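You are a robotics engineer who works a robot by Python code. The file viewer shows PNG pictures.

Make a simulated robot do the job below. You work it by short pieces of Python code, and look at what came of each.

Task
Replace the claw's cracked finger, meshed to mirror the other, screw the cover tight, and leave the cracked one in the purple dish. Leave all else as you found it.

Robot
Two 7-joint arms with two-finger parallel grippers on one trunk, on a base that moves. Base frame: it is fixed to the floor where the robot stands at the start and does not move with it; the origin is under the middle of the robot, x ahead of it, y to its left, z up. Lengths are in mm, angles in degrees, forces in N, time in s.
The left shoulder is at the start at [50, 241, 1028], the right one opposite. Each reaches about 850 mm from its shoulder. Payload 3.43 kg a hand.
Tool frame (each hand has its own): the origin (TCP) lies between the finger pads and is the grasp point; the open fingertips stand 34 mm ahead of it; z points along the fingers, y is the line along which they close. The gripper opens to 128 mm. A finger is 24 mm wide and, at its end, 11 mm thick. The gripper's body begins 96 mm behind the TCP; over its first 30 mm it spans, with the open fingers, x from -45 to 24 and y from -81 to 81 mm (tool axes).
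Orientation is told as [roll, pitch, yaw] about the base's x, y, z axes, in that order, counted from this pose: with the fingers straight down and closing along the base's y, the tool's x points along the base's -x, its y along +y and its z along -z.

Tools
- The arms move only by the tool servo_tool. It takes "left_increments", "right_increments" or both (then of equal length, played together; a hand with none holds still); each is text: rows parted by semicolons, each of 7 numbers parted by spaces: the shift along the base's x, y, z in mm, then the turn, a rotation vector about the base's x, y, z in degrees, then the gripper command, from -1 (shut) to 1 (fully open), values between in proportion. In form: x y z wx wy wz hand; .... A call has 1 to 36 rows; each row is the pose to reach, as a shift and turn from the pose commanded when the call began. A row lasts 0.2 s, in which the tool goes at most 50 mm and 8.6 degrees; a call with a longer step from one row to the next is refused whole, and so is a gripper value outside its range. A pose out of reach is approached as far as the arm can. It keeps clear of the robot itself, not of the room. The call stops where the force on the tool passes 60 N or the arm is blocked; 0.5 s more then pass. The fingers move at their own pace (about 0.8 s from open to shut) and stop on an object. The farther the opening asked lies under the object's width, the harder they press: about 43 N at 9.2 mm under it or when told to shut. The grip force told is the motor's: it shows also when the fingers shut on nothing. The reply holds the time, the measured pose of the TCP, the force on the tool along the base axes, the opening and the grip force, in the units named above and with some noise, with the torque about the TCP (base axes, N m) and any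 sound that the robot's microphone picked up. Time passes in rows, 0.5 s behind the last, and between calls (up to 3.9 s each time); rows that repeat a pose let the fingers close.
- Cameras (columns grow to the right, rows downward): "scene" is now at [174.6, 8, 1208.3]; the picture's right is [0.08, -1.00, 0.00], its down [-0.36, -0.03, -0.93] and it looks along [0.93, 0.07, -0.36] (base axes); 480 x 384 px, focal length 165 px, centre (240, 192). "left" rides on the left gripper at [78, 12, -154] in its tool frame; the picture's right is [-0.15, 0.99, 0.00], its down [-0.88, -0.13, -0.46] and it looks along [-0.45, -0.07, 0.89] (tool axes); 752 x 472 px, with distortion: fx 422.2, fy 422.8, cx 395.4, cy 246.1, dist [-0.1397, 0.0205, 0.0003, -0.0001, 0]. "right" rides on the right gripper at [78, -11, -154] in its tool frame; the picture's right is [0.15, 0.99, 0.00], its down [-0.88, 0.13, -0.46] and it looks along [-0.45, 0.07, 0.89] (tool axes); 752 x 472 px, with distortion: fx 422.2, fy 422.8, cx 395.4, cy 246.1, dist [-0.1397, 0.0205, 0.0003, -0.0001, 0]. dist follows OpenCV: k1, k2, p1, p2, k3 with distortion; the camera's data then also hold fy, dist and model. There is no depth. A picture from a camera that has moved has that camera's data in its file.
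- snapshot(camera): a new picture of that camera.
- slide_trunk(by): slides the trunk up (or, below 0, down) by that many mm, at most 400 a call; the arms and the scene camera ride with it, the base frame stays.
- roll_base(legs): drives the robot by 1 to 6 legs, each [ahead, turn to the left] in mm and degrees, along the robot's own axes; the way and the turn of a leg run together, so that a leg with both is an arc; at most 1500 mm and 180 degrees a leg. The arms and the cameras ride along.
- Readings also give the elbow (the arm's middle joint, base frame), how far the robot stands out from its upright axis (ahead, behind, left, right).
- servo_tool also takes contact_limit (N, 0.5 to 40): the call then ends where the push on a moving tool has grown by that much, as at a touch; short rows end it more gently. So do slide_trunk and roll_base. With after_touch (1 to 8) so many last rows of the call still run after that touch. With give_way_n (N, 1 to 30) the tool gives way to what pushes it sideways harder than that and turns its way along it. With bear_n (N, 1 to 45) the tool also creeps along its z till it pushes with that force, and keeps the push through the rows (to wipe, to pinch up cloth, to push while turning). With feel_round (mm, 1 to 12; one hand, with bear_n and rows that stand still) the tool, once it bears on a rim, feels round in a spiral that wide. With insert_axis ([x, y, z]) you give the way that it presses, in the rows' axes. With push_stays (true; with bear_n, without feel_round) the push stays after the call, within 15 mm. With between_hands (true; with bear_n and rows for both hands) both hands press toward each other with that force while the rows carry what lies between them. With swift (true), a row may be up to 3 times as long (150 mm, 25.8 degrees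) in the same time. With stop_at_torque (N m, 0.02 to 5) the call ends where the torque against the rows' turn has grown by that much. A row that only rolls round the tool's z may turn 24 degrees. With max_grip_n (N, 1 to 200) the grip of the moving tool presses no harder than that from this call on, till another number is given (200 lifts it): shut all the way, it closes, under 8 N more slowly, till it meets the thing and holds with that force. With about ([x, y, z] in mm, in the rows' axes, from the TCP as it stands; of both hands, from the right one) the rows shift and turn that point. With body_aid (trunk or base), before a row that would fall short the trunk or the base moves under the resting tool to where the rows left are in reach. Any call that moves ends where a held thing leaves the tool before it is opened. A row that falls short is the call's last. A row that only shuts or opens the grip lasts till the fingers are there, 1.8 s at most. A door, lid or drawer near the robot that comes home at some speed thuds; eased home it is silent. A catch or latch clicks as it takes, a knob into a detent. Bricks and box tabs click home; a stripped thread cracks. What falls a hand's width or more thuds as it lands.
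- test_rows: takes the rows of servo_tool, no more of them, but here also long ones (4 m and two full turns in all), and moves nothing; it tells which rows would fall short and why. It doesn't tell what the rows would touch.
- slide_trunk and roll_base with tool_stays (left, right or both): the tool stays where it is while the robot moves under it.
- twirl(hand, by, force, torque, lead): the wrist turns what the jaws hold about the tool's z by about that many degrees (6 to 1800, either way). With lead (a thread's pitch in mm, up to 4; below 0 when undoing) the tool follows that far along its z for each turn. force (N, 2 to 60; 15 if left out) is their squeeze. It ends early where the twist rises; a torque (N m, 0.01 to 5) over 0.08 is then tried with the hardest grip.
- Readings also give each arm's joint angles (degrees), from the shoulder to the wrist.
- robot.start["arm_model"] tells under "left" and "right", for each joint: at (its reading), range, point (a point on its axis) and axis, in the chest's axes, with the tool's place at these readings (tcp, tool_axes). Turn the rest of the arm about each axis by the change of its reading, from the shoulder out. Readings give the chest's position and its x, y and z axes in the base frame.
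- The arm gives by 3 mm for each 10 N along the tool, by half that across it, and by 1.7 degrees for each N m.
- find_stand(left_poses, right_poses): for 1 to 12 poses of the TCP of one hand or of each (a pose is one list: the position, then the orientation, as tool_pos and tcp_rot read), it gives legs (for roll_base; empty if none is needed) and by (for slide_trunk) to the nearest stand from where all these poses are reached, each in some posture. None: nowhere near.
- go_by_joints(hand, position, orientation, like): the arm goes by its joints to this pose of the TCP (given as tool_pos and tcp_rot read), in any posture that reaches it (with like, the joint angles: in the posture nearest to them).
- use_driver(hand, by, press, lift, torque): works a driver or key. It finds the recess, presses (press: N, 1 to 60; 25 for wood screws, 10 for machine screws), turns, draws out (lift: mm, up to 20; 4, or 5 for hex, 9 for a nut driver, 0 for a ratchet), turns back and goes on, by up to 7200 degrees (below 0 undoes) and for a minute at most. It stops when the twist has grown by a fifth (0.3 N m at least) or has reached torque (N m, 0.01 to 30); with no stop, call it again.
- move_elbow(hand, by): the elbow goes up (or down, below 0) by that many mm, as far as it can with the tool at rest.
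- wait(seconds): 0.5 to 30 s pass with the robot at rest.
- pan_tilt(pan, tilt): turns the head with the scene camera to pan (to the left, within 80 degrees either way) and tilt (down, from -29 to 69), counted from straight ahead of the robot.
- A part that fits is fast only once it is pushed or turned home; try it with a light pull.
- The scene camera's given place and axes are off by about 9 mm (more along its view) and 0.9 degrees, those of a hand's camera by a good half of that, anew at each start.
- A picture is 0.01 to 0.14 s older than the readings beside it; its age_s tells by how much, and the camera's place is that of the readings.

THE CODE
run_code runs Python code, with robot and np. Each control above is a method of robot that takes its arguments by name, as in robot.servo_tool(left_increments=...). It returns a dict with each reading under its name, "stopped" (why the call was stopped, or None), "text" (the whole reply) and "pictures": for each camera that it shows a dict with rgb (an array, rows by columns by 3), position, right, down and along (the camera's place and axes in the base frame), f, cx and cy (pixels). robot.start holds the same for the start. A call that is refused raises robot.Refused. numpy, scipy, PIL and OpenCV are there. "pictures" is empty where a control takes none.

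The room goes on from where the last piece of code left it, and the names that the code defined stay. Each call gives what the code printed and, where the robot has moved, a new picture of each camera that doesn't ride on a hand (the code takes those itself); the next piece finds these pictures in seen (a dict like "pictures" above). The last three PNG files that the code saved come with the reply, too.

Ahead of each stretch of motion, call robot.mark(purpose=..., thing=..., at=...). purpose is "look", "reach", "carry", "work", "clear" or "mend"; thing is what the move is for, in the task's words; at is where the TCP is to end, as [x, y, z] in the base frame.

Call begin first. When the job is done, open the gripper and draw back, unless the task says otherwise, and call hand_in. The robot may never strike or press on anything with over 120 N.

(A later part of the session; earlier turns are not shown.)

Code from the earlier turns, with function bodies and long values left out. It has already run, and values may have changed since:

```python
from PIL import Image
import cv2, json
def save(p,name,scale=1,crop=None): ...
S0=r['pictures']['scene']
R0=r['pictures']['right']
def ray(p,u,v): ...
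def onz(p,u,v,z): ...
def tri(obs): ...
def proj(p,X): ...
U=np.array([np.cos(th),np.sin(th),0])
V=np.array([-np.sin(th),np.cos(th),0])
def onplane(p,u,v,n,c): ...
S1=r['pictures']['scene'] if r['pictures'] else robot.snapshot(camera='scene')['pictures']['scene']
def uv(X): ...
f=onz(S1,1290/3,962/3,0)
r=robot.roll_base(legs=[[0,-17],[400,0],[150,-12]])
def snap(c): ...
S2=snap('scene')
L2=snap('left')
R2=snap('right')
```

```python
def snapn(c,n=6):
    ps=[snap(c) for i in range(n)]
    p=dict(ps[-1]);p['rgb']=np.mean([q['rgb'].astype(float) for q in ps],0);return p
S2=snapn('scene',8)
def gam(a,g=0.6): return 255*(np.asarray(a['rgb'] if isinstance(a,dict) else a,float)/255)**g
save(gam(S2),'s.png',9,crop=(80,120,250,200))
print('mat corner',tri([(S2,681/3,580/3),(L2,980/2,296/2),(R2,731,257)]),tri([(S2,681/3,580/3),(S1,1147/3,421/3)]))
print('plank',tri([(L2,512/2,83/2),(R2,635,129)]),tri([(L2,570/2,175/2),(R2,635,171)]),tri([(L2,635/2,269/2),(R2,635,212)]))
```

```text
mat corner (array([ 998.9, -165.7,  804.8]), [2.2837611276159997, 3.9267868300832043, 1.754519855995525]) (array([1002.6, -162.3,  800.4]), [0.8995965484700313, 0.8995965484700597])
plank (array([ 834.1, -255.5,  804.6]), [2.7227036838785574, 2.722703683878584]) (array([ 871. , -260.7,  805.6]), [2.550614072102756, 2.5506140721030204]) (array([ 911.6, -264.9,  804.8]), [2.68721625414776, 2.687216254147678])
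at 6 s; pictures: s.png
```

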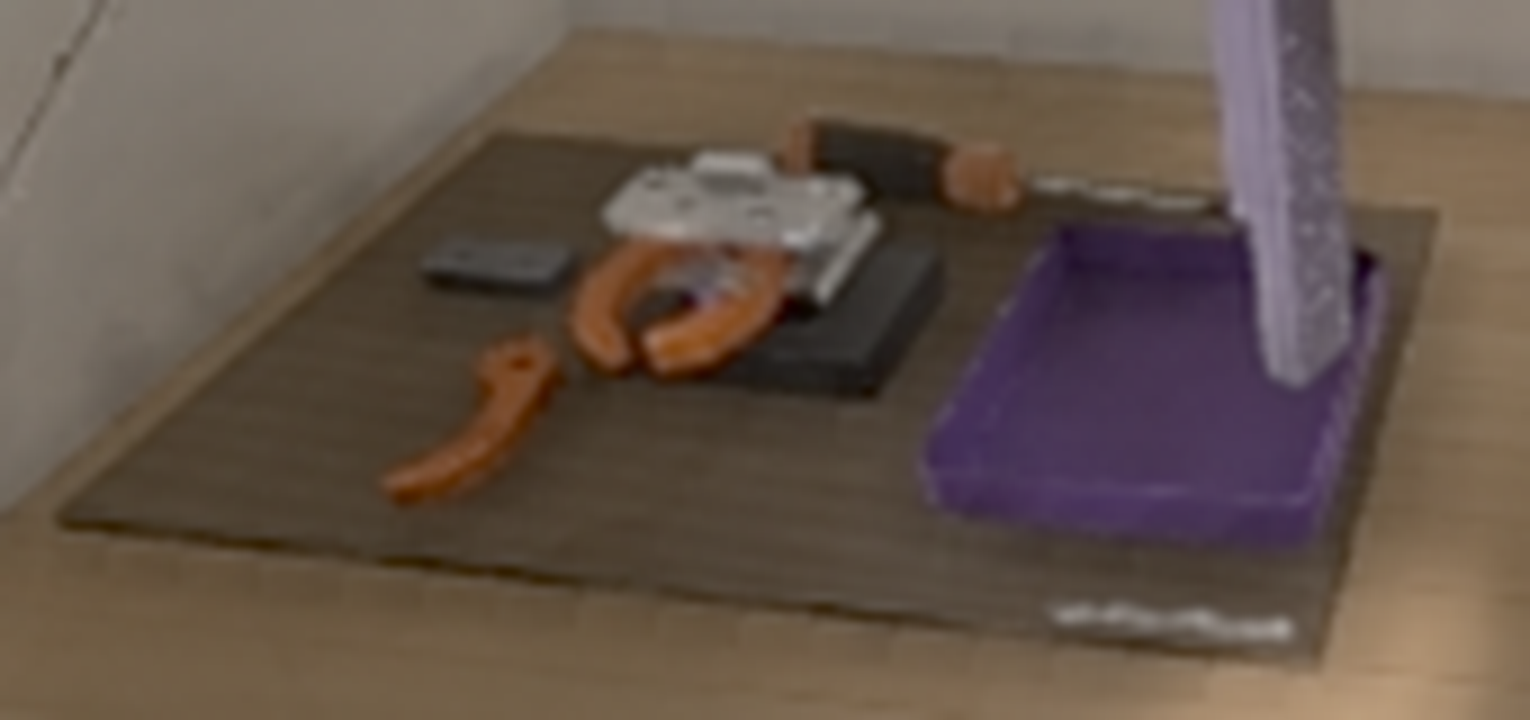

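```python
def z9(x,y): return 80+x/9,120+y/9
for nm,(x,y,z) in dict(matFL=(58,522,804),matBL=(498,133,804),matBR=(1438,212,804),matFR=(1320,660,804),tblBL=(575,32,802),butt=(790,145,817),hend=(1015,182,817),tip=(1235,207,808),pad=(497,260,810),newhub=(520,360,812),newtip=(390,488,812),standFR=(875,397,804),standBR=(943,285,804),dishFL=(935,510,804),dishFR=(1310,548,804),cover=(735,205,850),ftips=(640,355,845)).items():
    X=onz(S2,*z9(x,y),z);print(nm,X,uv(X))
print('cover tri',tri([(S2,*z9(735,205)),(S1,290+48.5,85+17.5)]))
print('edge',uv(onz(L2,512/2,83/2,804)),uv(onz(L2,0,503/2,804)),uv(onz(R2,750,100,804)),uv(onz(R2,43,268,804)))
t=robot.test_rows(left_increments='150 270 0 0 0 22 1');print(t)
```

```text
matFL [1058.9  296.6  804. ] [1016.4  419.9  804. ]
matBL [1342.5  265.   804. ] [1301.7  422.1  804. ]
matBR [1276.7 -196.7  804. ] [1291.   -44.1  804. ]
matFR [ 998.6 -162.5  804. ] [1010.8  -43.1  804. ]
tblBL [1457.1  275.5  802. ] [1414.3  446.1  802. ]
butt [1309.   106.5  817. ] [1287.2  260.8  817. ]
hend [1277.3   -5.6  817. ] [1269.   145.7  817. ]
tip [1272.8 -104.7  808. ] [1276.3   46.7  808. ]
pad [1221.4  208.   810. ] [1188.2  351.2  810. ]
newhub [1147.3  164.4  812. ] [1119.8  299.1  812. ]
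newtip [1070.1  177.6  812. ] [1041.6  303.   812. ]
standFR [1136.2   22.5  804. ] [1125.6  156.9  804. ]
standBR [1214.4   14.8  804. ] [1204.1  158.5  804. ]
dishFL [1070.3  -17.6  804. ] [1064.8  109.3  804. ]
dishFR [1052.3 -155.2  804. ] [1063.2  -29.5  804. ]
cover [1200.    83.6  850. ] [1181.6  225.1  850. ]
ftips [1106.1   87.7  845. ] [1088.   218.1  845. ]
cover tri (array([1163.3,   62.6,  868.9]), [2.8494679115681723, 2.849467911568351])
edge [ 860.7 -156.5  804. ] [ 857.  -492.3  804. ] [851.  -41.6 804. ] [ 851.  -743.9  804. ]
{'stopped': None, 'text': 'every row is in reach', 'every row is in reach': '', 'pictures': {}}
at 6 s; pictures: scene
```

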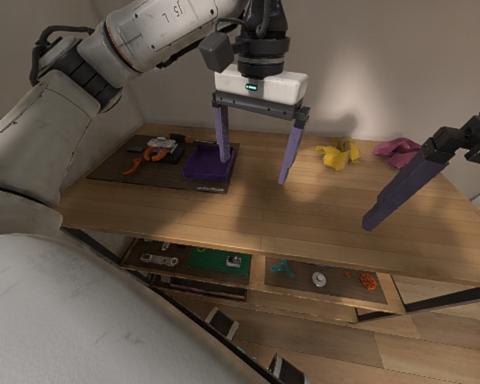

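```python
from scipy.spatial.transform import Rotation as Rot, Slerp
RZ0=np.diag([-1.,1,-1])
def Rm(rpy): return Rot.from_euler('xyz',rpy,degrees=True).as_matrix()@RZ0
def rpy(R): return Rot.from_matrix(R@RZ0).as_euler('xyz',degrees=True)
def rv(v): return Rot.from_rotvec(np.array(v,float),degrees=True).as_matrix()
def W(u,v,z): return U*u+V*v+np.array([0,0,z])
ST={}
def upd(r):
    for k,v in r.items():
        if k not in('pictures',): ST[k]=v
    return r
def pose(h): return np.array(ST[h+'_tool_pos'],float),Rm(ST[h+'_tcp_rot'])
def show(h=None):
    for h in ([h] if h else ['left','right']):
        print(h,'pos',ST[h+'_tool_pos'],'uv',uv(np.array(ST[h+'_tool_pos'])),'rot',ST[h+'_tcp_rot'],'F',ST[h+'_ft_force'],'T',ST[h+'_wrist_torque'],'w',ST[h+'_grip_width'],'g',ST[h+'_grasp_force'],'\n   J',ST[h+'_joint angles'],'elbow uv',uv(np.array(ST[h+'_elbow'])))
    print('stopped',ST['stopped'],'clock',ST['clock'],'chest',ST['chest position'])
    known=('clock','left_','right_','trunk travel','robot x','stands out','chest ','head pan')
    for l in ST['text'].split('\n'):
        if not l.startswith(known) or 'mean' in l: print('  >',l)
robot.mark(purpose='reach',thing='screwdriver',at=[957,-225,1118])
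r=upd(robot.slide_trunk(by=150));show();print(r['stands out'])
S3=snapn('scene',4);R3=snap('right');L3=snap('left');PL3=pose('left');PR3=pose('right')
save(S3,'s.png',3);save(R3,'r.png',2)
```

```text
left pos [957.3, -226.3, 1117.6] uv [ 977.4 -111.4 1117.6] rot [0.0, 0.2, -29.0] F [-0.1, -0.4, -0.1] T [0.01, 0.03, -0.02] w 127.8 g 0.0 
   J [103.5, 39.3, -74.1, 104.6, -72.7, 110.5, -110.0] elbow uv [ 969.1  168.5 1241.8]
right pos [773.3, -447.9, 1141.9] uv [ 820.9 -353.2 1141.9] rot [0.1, 0.0, -29.1] F [0.3, -0.4, 0.4] T [0.01, -0.02, 0.02] w 128.2 g 0.1 
   J [109.8, 33.0, -74.0, 109.6, -64.2, 108.3, -96.7] elbow uv [ 667.9 -590.4 1273.5]
stopped None clock 8.4 chest [519.3, -175.5, 1178.8]
[453.0, 280.0, 489.0, 458.0]
at 8 s; pictures: scene, s.png, r.png
```

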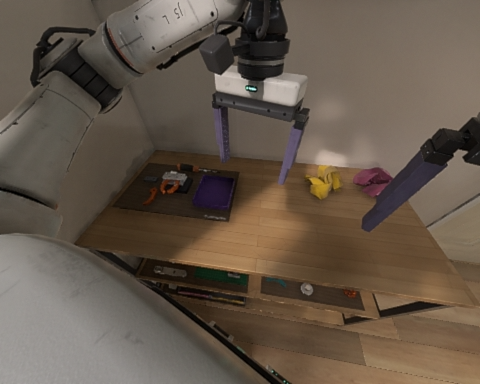

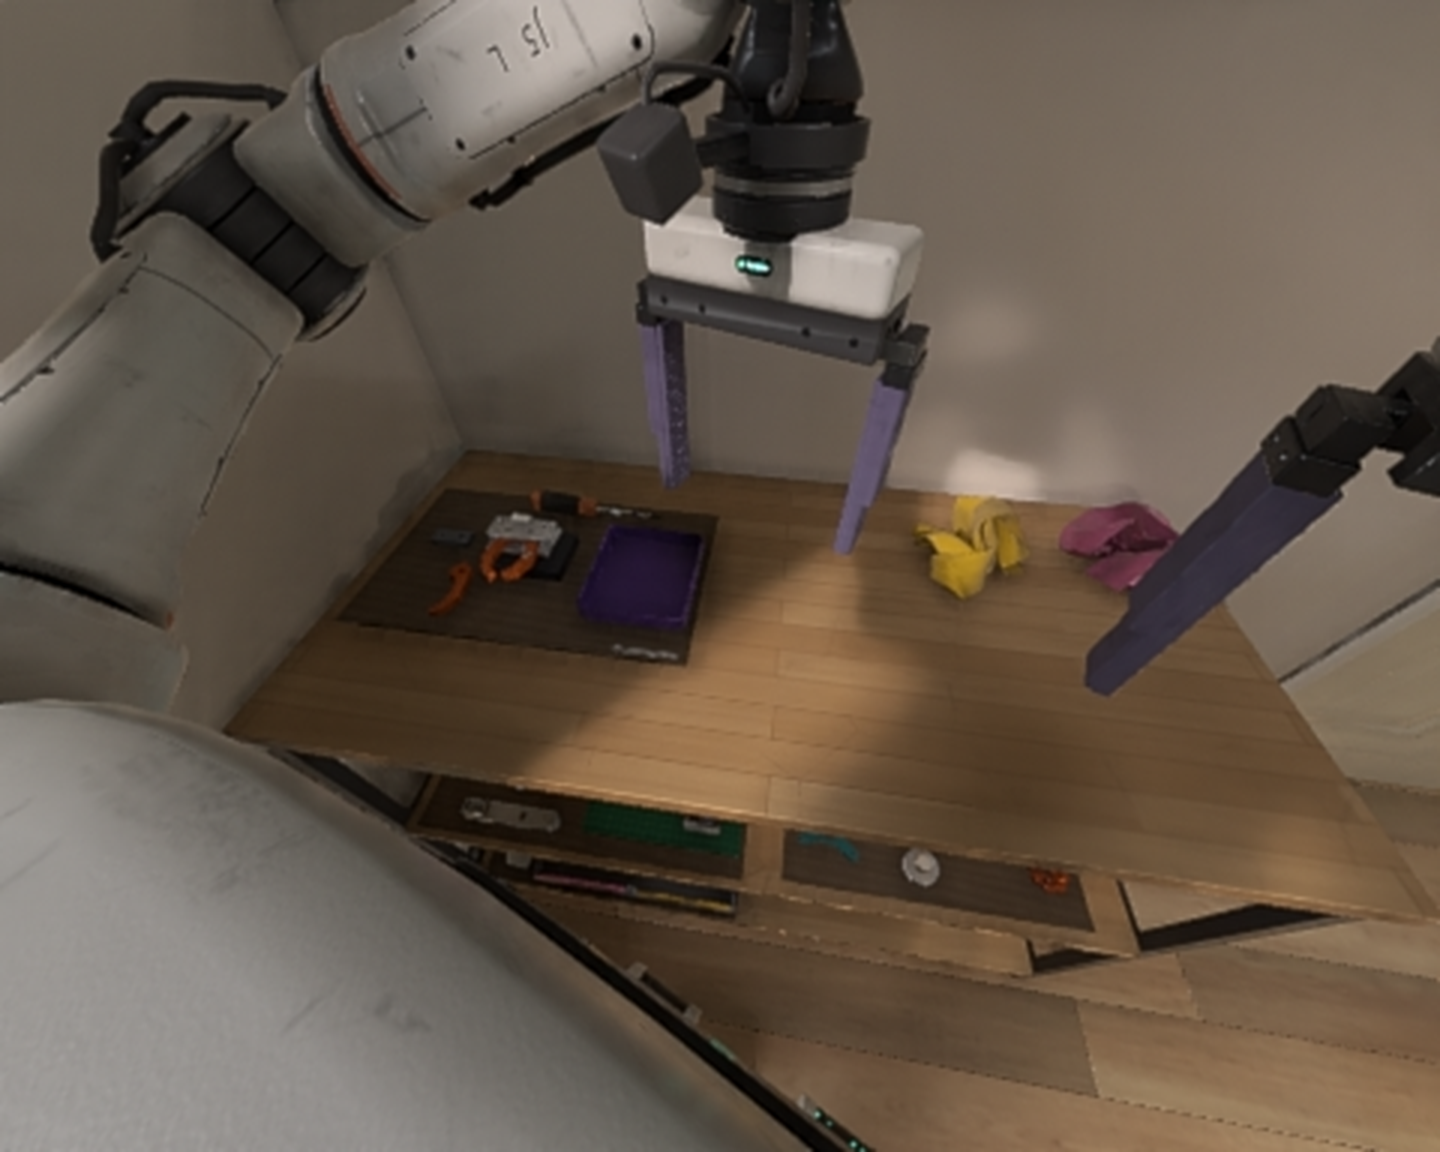

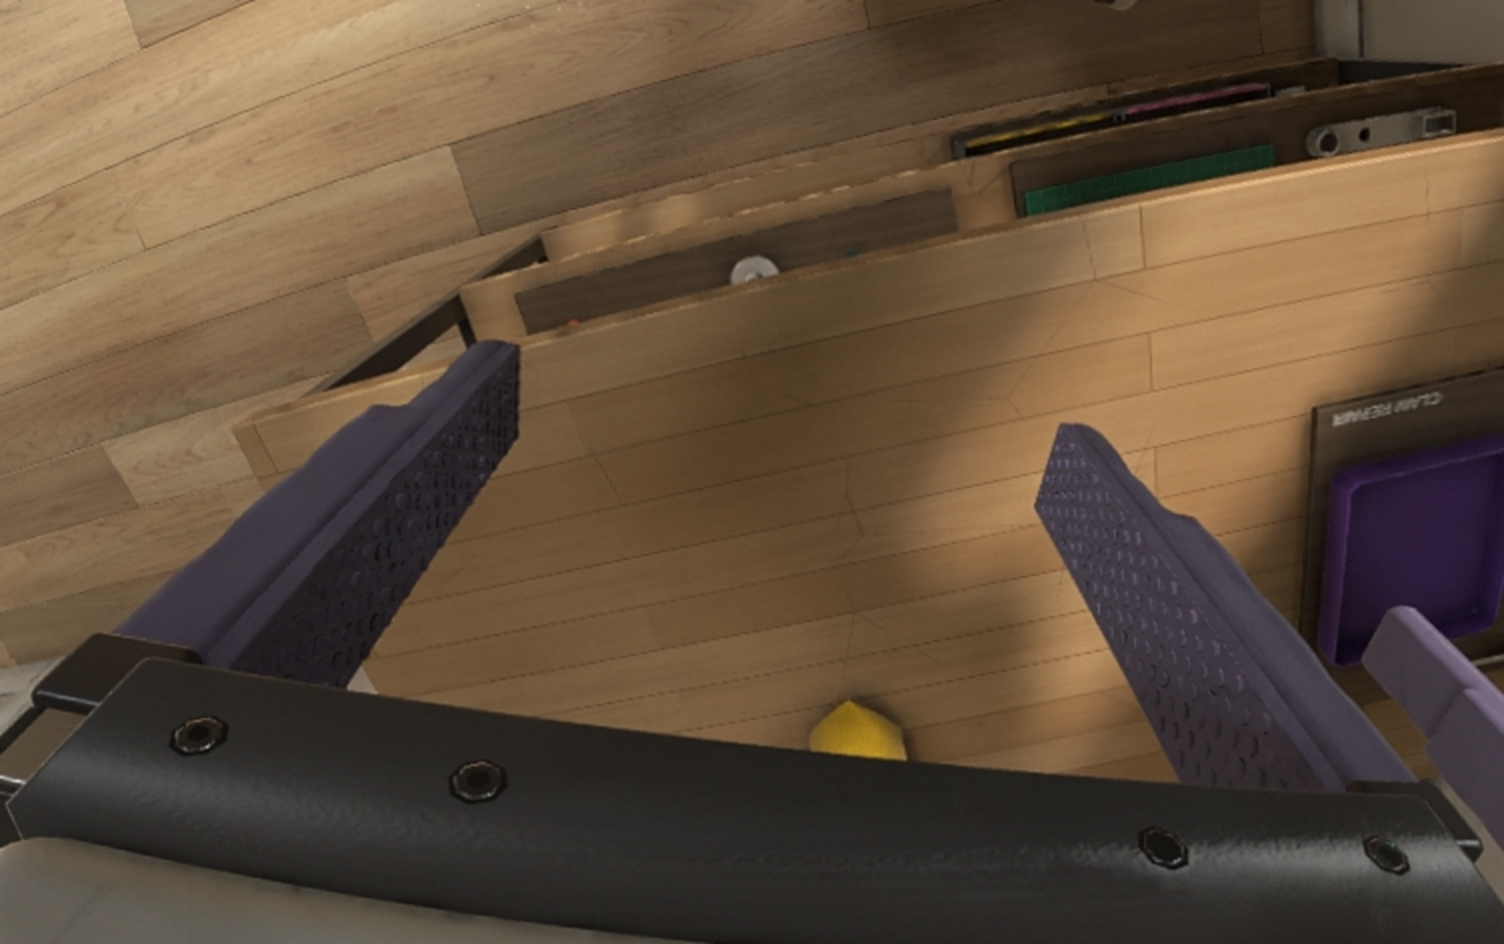

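```python
CMD={};GR={'left':1.0,'right':1.0}
def gcmd(w): return float(np.clip(w/64.-1,-1,1))
def rows_for(h,wps,step=40,astep=7.5,n=None,start=None):
    # wps: list of (pos,R,grip[,nrows]) absolute
    p0,R0_=start if start else CMD.get(h,pose(h))
    rows=[];pp,Rp,gp=p0,R0_,GR[h]
    for wp in wps:
        p,R,g=wp[:3]
        p=pp if p is None else np.array(p,float);R=Rp if R is None else R;g=gp if g is None else g
        dr=Rot.from_matrix(R@Rp.T).as_rotvec(degrees=True)
        k=wp[3] if len(wp)>3 else max(1,int(np.ceil(max(np.linalg.norm(p-pp)/step,np.linalg.norm(dr)/astep))))
        for i in range(1,k+1):
            s=i/k;Ri=rv(dr*s)@Rp
            rows.append(list(pp+(p-pp)*s-p0)+list(Rot.from_matrix(Ri@R0_.T).as_rotvec(degrees=True))+[g])
        pp,Rp,gp=p,R,g
    return rows,(pp,Rp,gp)
def txt(rows): return '; '.join(' '.join('%.3f'%x for x in r) for r in rows)
def go(h,wps,step=40,astep=7.5,test=False,quiet=False,**kw):
    rows,(p,R,g)=rows_for(h,wps,step,astep)
    if test: print(len(rows),robot.test_rows(**{h+'_increments':txt(rows)})['text']);return
    r=upd(robot.servo_tool(**{h+'_increments':txt(rows)},**kw))
    GR[h]=g
    if r['stopped'] or 'bear_n' in kw or 'give_way_n' in kw: CMD.pop(h,None)
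    else: CMD[h]=(p,R)
    if not quiet: show(h)
    return r
VIEWS={}
def look(name,h='left',n=4):
    p=snapn(h,n);p['tp'],p['tR']=pose(h);p['hand']=h;p['w']=ST[h+'_grip_width'];VIEWS[name]=p;return p
r=upd(robot.roll_base(legs=[[55,0]]));print(r['stopped'],r['robot x, y, heading'])
look('a0');look('ra0','right')
robot.mark(purpose='reach',thing='screwdriver',at=list(W(1278,235,820)))
go('left',[(W(1110,150,1000),Rm([0,0,-15]),gcmd(80))])
look('a1');save(gam(VIEWS['a1'],.7),'l.png',2)
```

```text
stopped in leg 1: the robot was blocked (the scanner: something stands in the base's way); the commanded pose is now the measured one [554.2, -194.7, -29.2]
left pos [1118.8, 16.2, 1000.5] uv [1109.   148.6 1000.5] rot [-0.2, -0.1, -14.9] F [0.1, -0.8, 0.2] T [0.01, 0.03, -0.02] w 80.0 g 0.0 
   J [94.9, 83.0, -84.9, 103.7, -86.9, 99.4, -144.9] elbow uv [ 881.1  337.5 1187. ]
stopped None clock 14.0 chest [555.1, -194.1, 1178.5]
  > left joints allow a turn about the tool's z of: [20.0, -310.0]
  > stops so far: 1
at 14 s; pictures: scene, l.png
```

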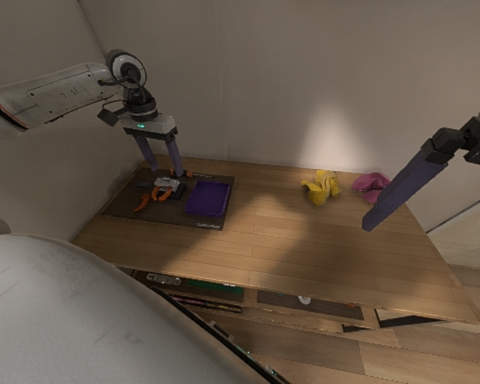

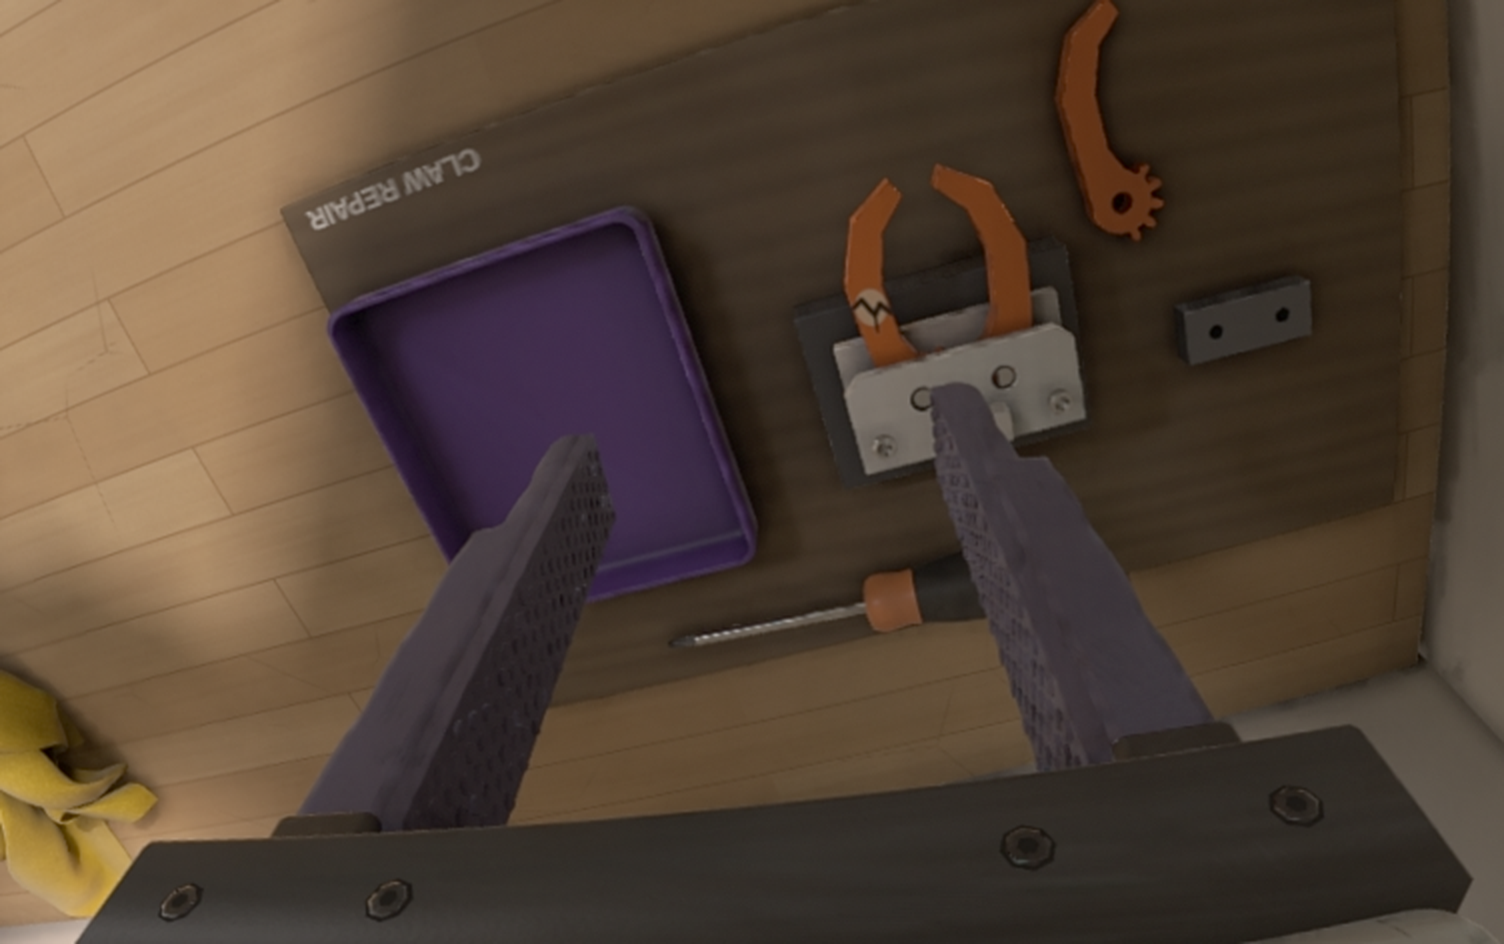

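```python
a1=VIEWS['a1']
print('screwL',tri([(a1,1062/2,402/2),(S2,*z9(655,183))]))
print('pinL',tri([(a1,1003/2,376/2),(S2,*z9(685,207))]))
print('tip',tri([(a1,938/2,175/2),(S2,*z9(622,352))]))
print('newhub',tri([(a1,1122/2,202/2),(S2,*z9(520,360))]))
print('tip drv',tri([(a1,670/2,643/2),(S3,655/3,515/3)]))
print('corner',uv(onz(a1,1420/2,655/2,802)),uv(onz(a1,1448/2,100/2,802)))
save(gam(VIEWS['a0'],.7),'l.png',2)
save(gam(a1,.7),'l2.png',6,crop=(390,60,670,260))
```

```text
screwL (array([1182.5,   97.1,  871.3]), [3.928961607621843, 3.9289616076217047])
pinL (array([1164.9,   79.7,  871.4]), [3.4538863742510846, 3.4538863742509096])
tip (array([1094.5,   82.3,  855.9]), [2.8087221986683932, 2.808722198668064])
newhub (array([1135.8,  150.7,  821.7]), [3.81954761323319, 3.8195476132331136])
tip drv (array([1247.4, -101.4,  831.7]), [2.3828055909482693, 2.382805590948235])
corner [1409.6  435.8  802. ] [1107.7  436.4  802. ]
at 14 s; pictures: l.png, l2.png
```

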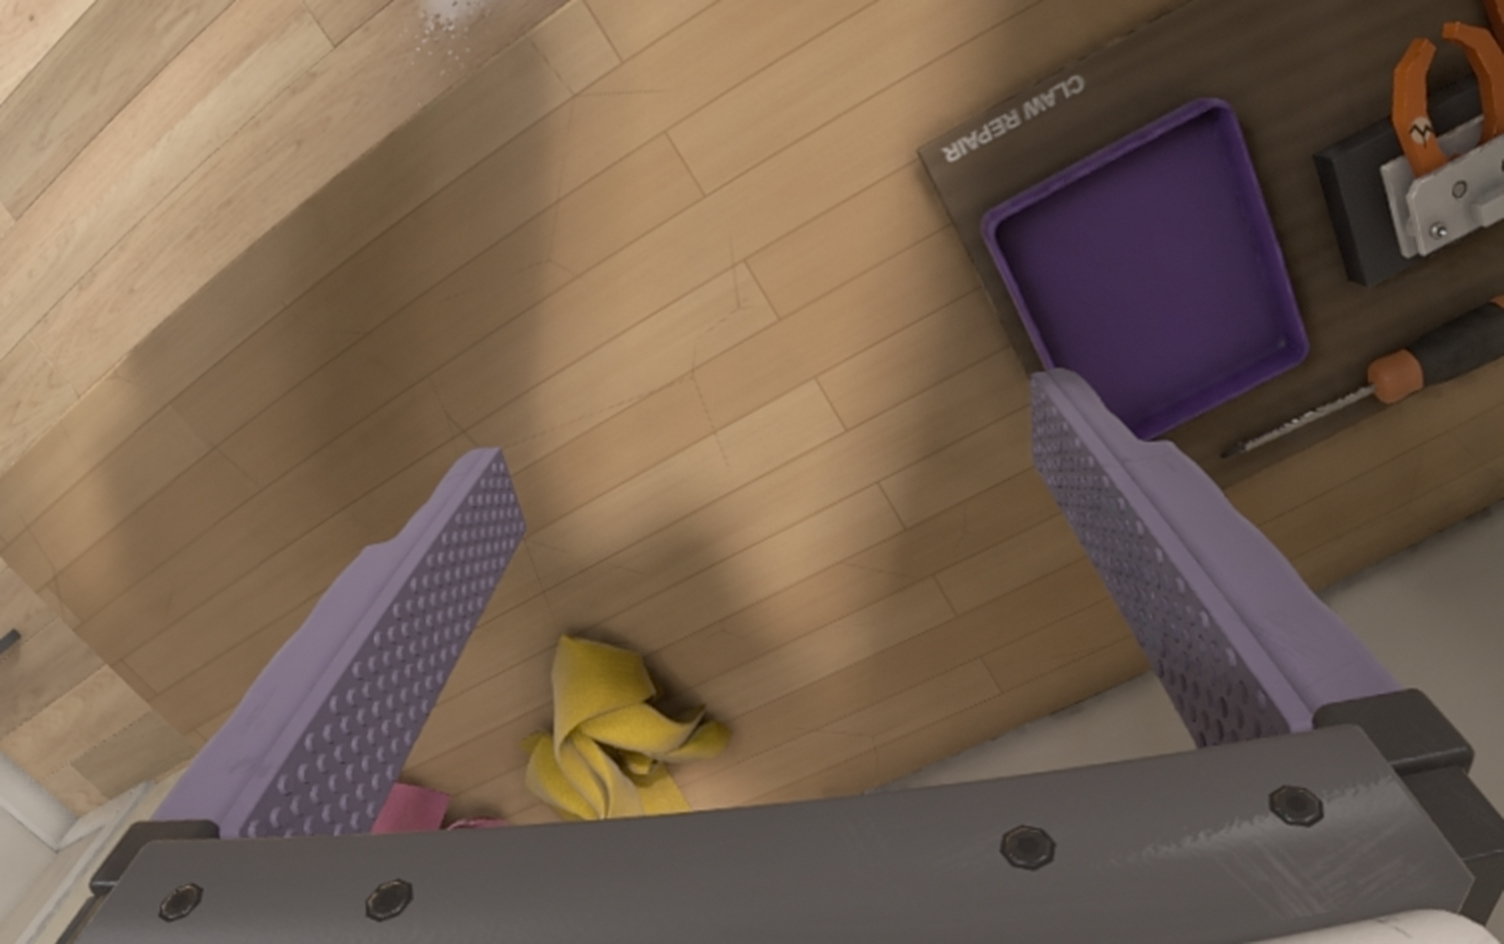

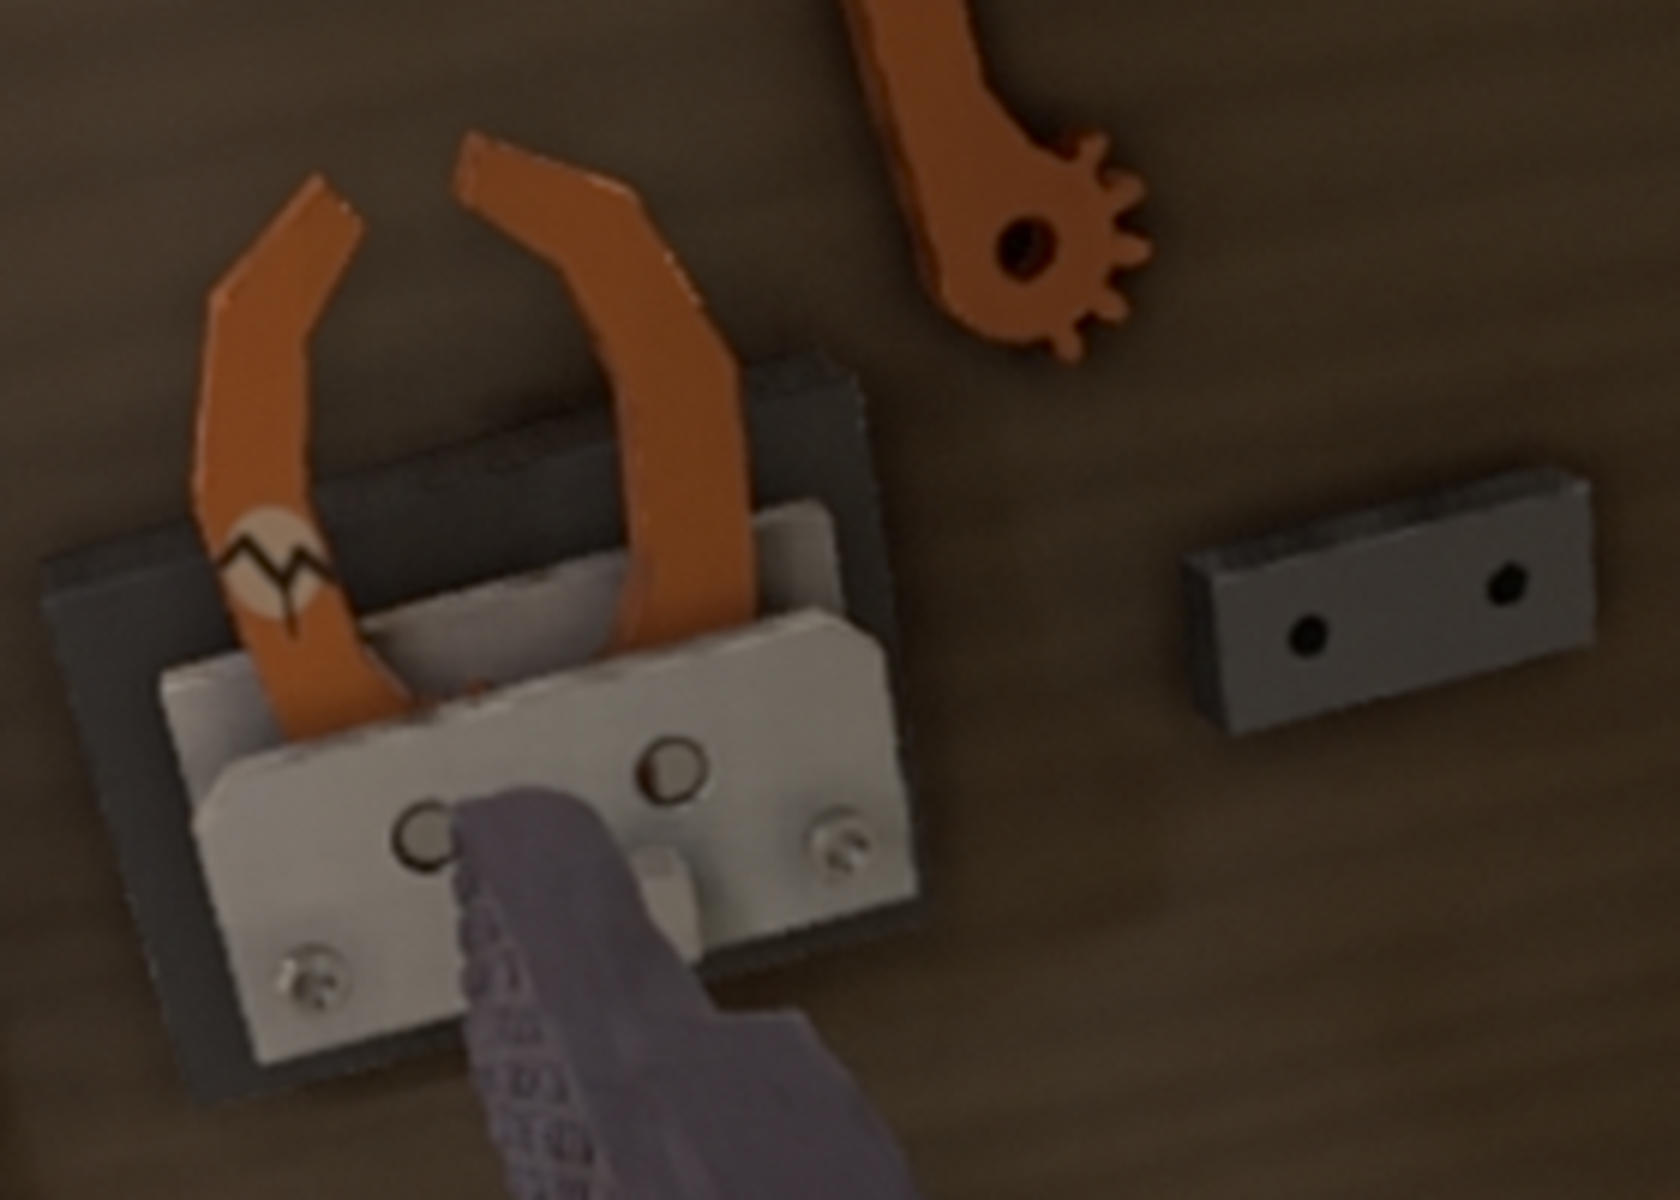

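```python
a0=VIEWS['a0']
print(tri([(a1,884/2,446/2),(a0,1439/2,231/2)]),tri([(a1,670/2,643/2),(a0,1222/2,456/2)]))
go('left',[(W(1185,222,945),Rm([0,0,15]),gcmd(80))])
look('a2');save(gam(VIEWS['a2'],.7),'l.png',2)
go('left',[(W(1235,240,935),Rm([0,0,55]),gcmd(80))],test=True)
go('left',[(W(1235,240,935),Rm([0,0,55]),gcmd(80))])
look('a3');save(gam(VIEWS['a3'],.7),'l2.png',2)
go('left',[(W(1272,235,900),Rm([0,0,83]),gcmd(60)),(W(1272,235,840),Rm([0,0,83]),gcmd(60))],test=True)
```

```text
(array([1177.2,   28.2,  867.4]), [0.45876577100849997, 0.4587657710087519]) (array([1263.4, -113.8,  808.5]), [0.8212886733893798, 0.8212886733895908])
left pos [1202.0, 80.3, 944.4] uv [1184.   222.1  944.4] rot [-0.2, 0.0, 15.2] F [-0.6, -0.2, 1.0] T [0.02, -0.01, -0.03] w 80.0 g 0.1 
   J [92.7, 78.3, -93.0, 79.5, -89.3, 89.6, -134.6] elbow uv [ 899.9  322.  1181.1]
stopped None clock 15.3 chest [555.0, -193.9, 1178.5]
  > left joints allow a turn about the tool's z of: [30.0, -300.0]
  > stops so far: 1
6 every row is in reach
left pos [1254.8, 91.1, 935.3] uv [1235.2  239.   935.3] rot [0.1, 0.2, 55.0] F [-0.5, 0.8, -0.1] T [-0.01, 0.02, 0.0] w 80.0 g 0.1 
   J [90.0, 68.8, -91.7, 59.8, -89.0, 88.7, -105.0] elbow uv [ 939.1  289.5 1179.5]
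stopped None clock 17.0 chest [555.0, -193.8, 1178.5]
  > left joints allow a turn about the tool's z of: [60.0, -270.0]
  > stops so far: 1
6 every row is in reach
at 17 s; pictures: scene, l.png, l2.png
```

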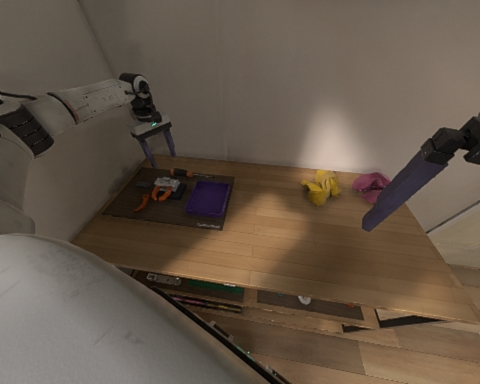

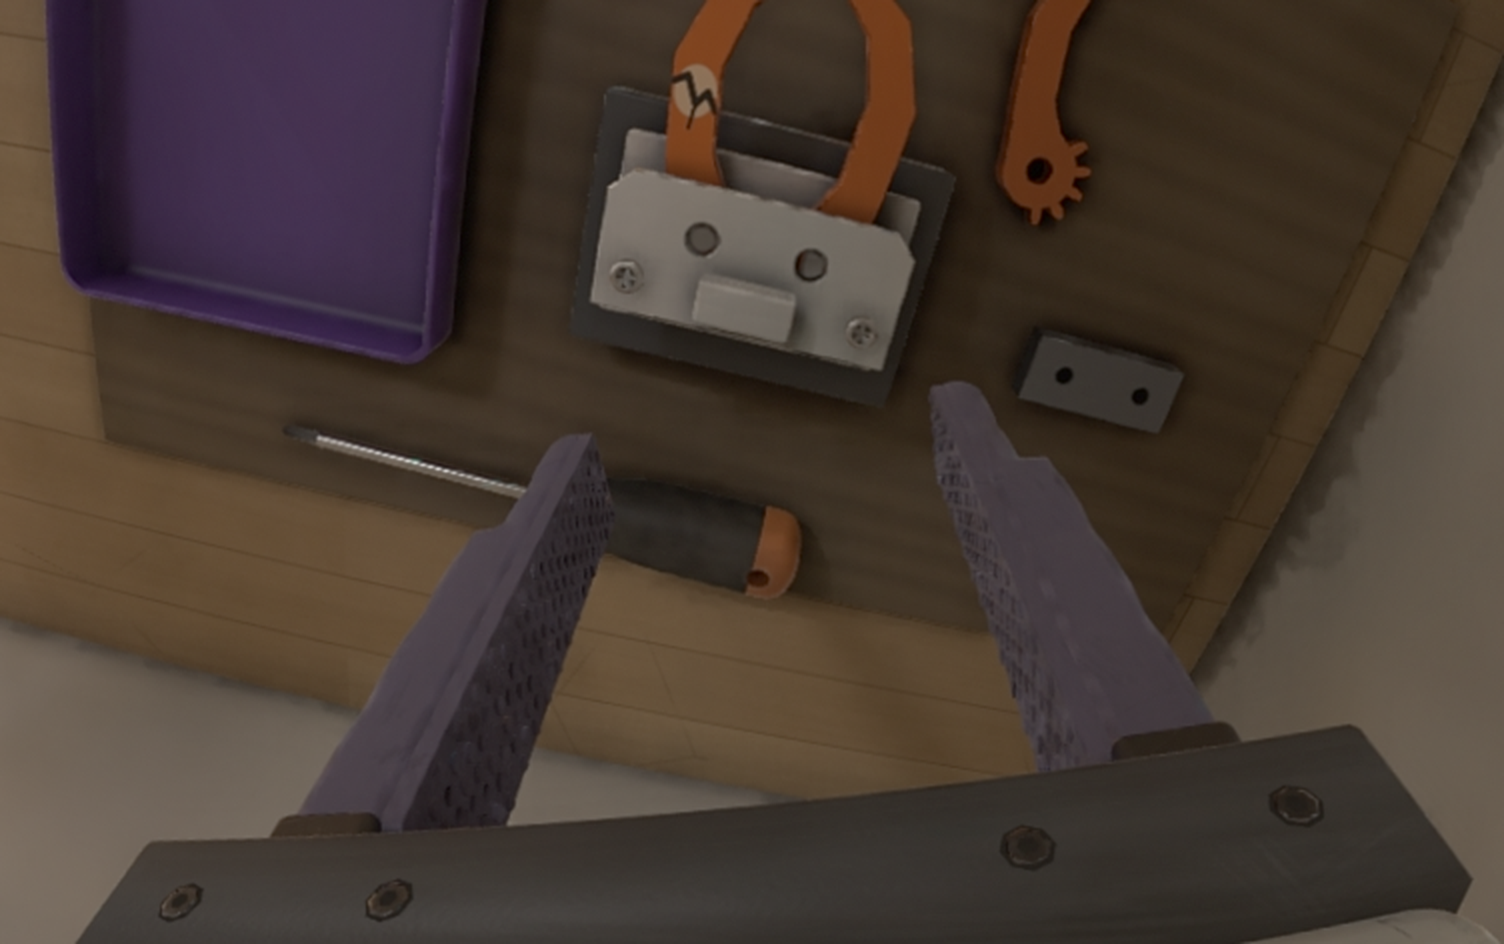

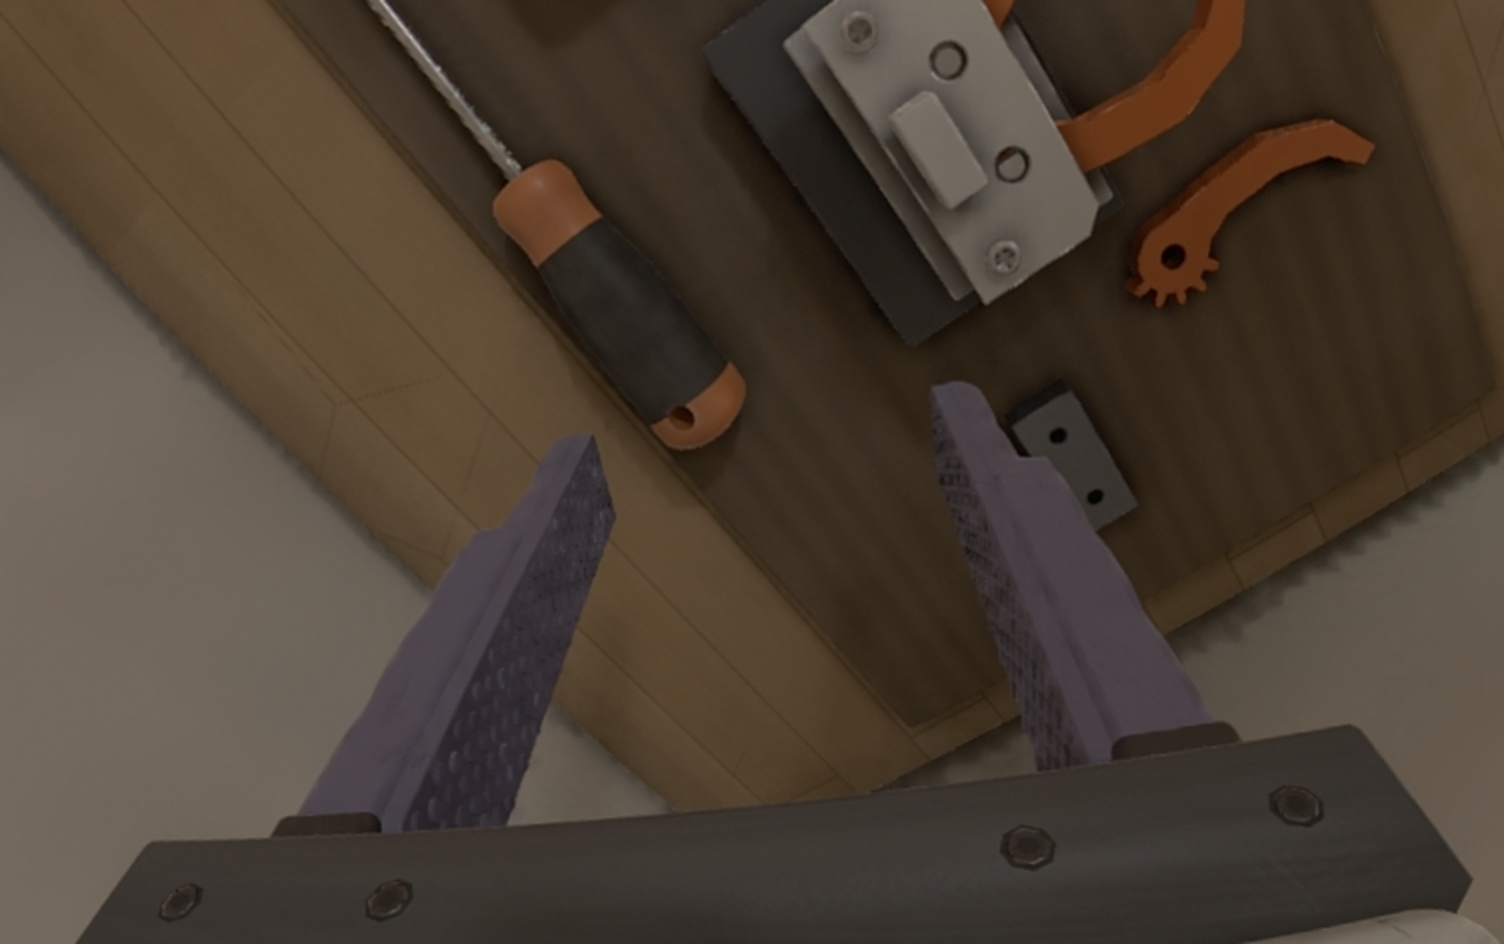

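```python
from PIL import ImageDraw
def montage(items,name,half=12,sc=12,cols=5):
    tiles=[]
    for lab,p,(x,y) in items:
        a=np.asarray(p['rgb'],np.float32);n=2*half*sc
        M=np.array([[1/sc,0,x-half-0.5+0.5/sc],[0,1/sc,y-half-0.5+0.5/sc]])
        t=cv2.warpAffine(a,M,(n,n),flags=cv2.INTER_CUBIC|cv2.WARP_INVERSE_MAP,borderMode=cv2.BORDER_REPLICATE)
        lo,hi=np.percentile(t,0.5),np.percentile(t,99.8);t=np.clip((t-lo)/(hi-lo),0,1)**0.8*255
        im=Image.fromarray(t.astype(np.uint8));d=ImageDraw.Draw(im);c=n//2
        for s in(-1,1):
            d.line([(c+s*4,c),(c+s*16,c)],fill=(0,255,0));d.line([(c,c+s*4),(c,c+s*16)],fill=(0,255,0))
        d.text((3,3),'%s %.1f %.1f'%(lab,x,y),fill=(255,255,0));tiles.append(im)
    rows=(len(tiles)+cols-1)//cols;out=Image.new('RGB',(cols*n,rows*n))
    for i,t in enumerate(tiles): out.paste(t,((i%cols)*n,(i//cols)*n))
    out.save(name)
OBS={'a0':dict(sR=(719.5,115.5),pR=(729.8,94.5),dtip=(611,228),matFR=(459.5,75)),
 'a1':dict(sR=(442.2,223.2),sL=(530,201.2),pL=(502,188.3),hub=(561,101.3),b1=(608,166),b2=(641,157.2),cBR=(433.8,237.5),cBL=(543,208.3),dtip=(335,321.5),matFR=(140,104.5)),
 'a2':dict(sR=(313,138),sL=(431,166.2),pL=(405.3,132.2),pR=(351,119.5),hub=(519.5,85.3),b1=(532,187.7),b2=(570,198),cBR=(295,151),cBL=(440,186),dtip=(141.5,215)),
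 'a3':dict(sR=(429.5,15.5),sL=(502,129),pL=(506.3,82),pR=(474.2,30.3),hub=(586.5,128.3),b1=(529,217.7),b2=(547.5,248.3),cBL=(493,152.7))}
items=[(k+' '+n,VIEWS[k],xy) for k in OBS for n,xy in OBS[k].items()]
montage(items[:20],'m1.png');montage(items[20:],'m2.png')
save(gam(VIEWS['a2'],.7),'l.png',6,crop=(250,175,520,285))
```

```text
at 17 s; pictures: m1.png, m2.png, l.png
```

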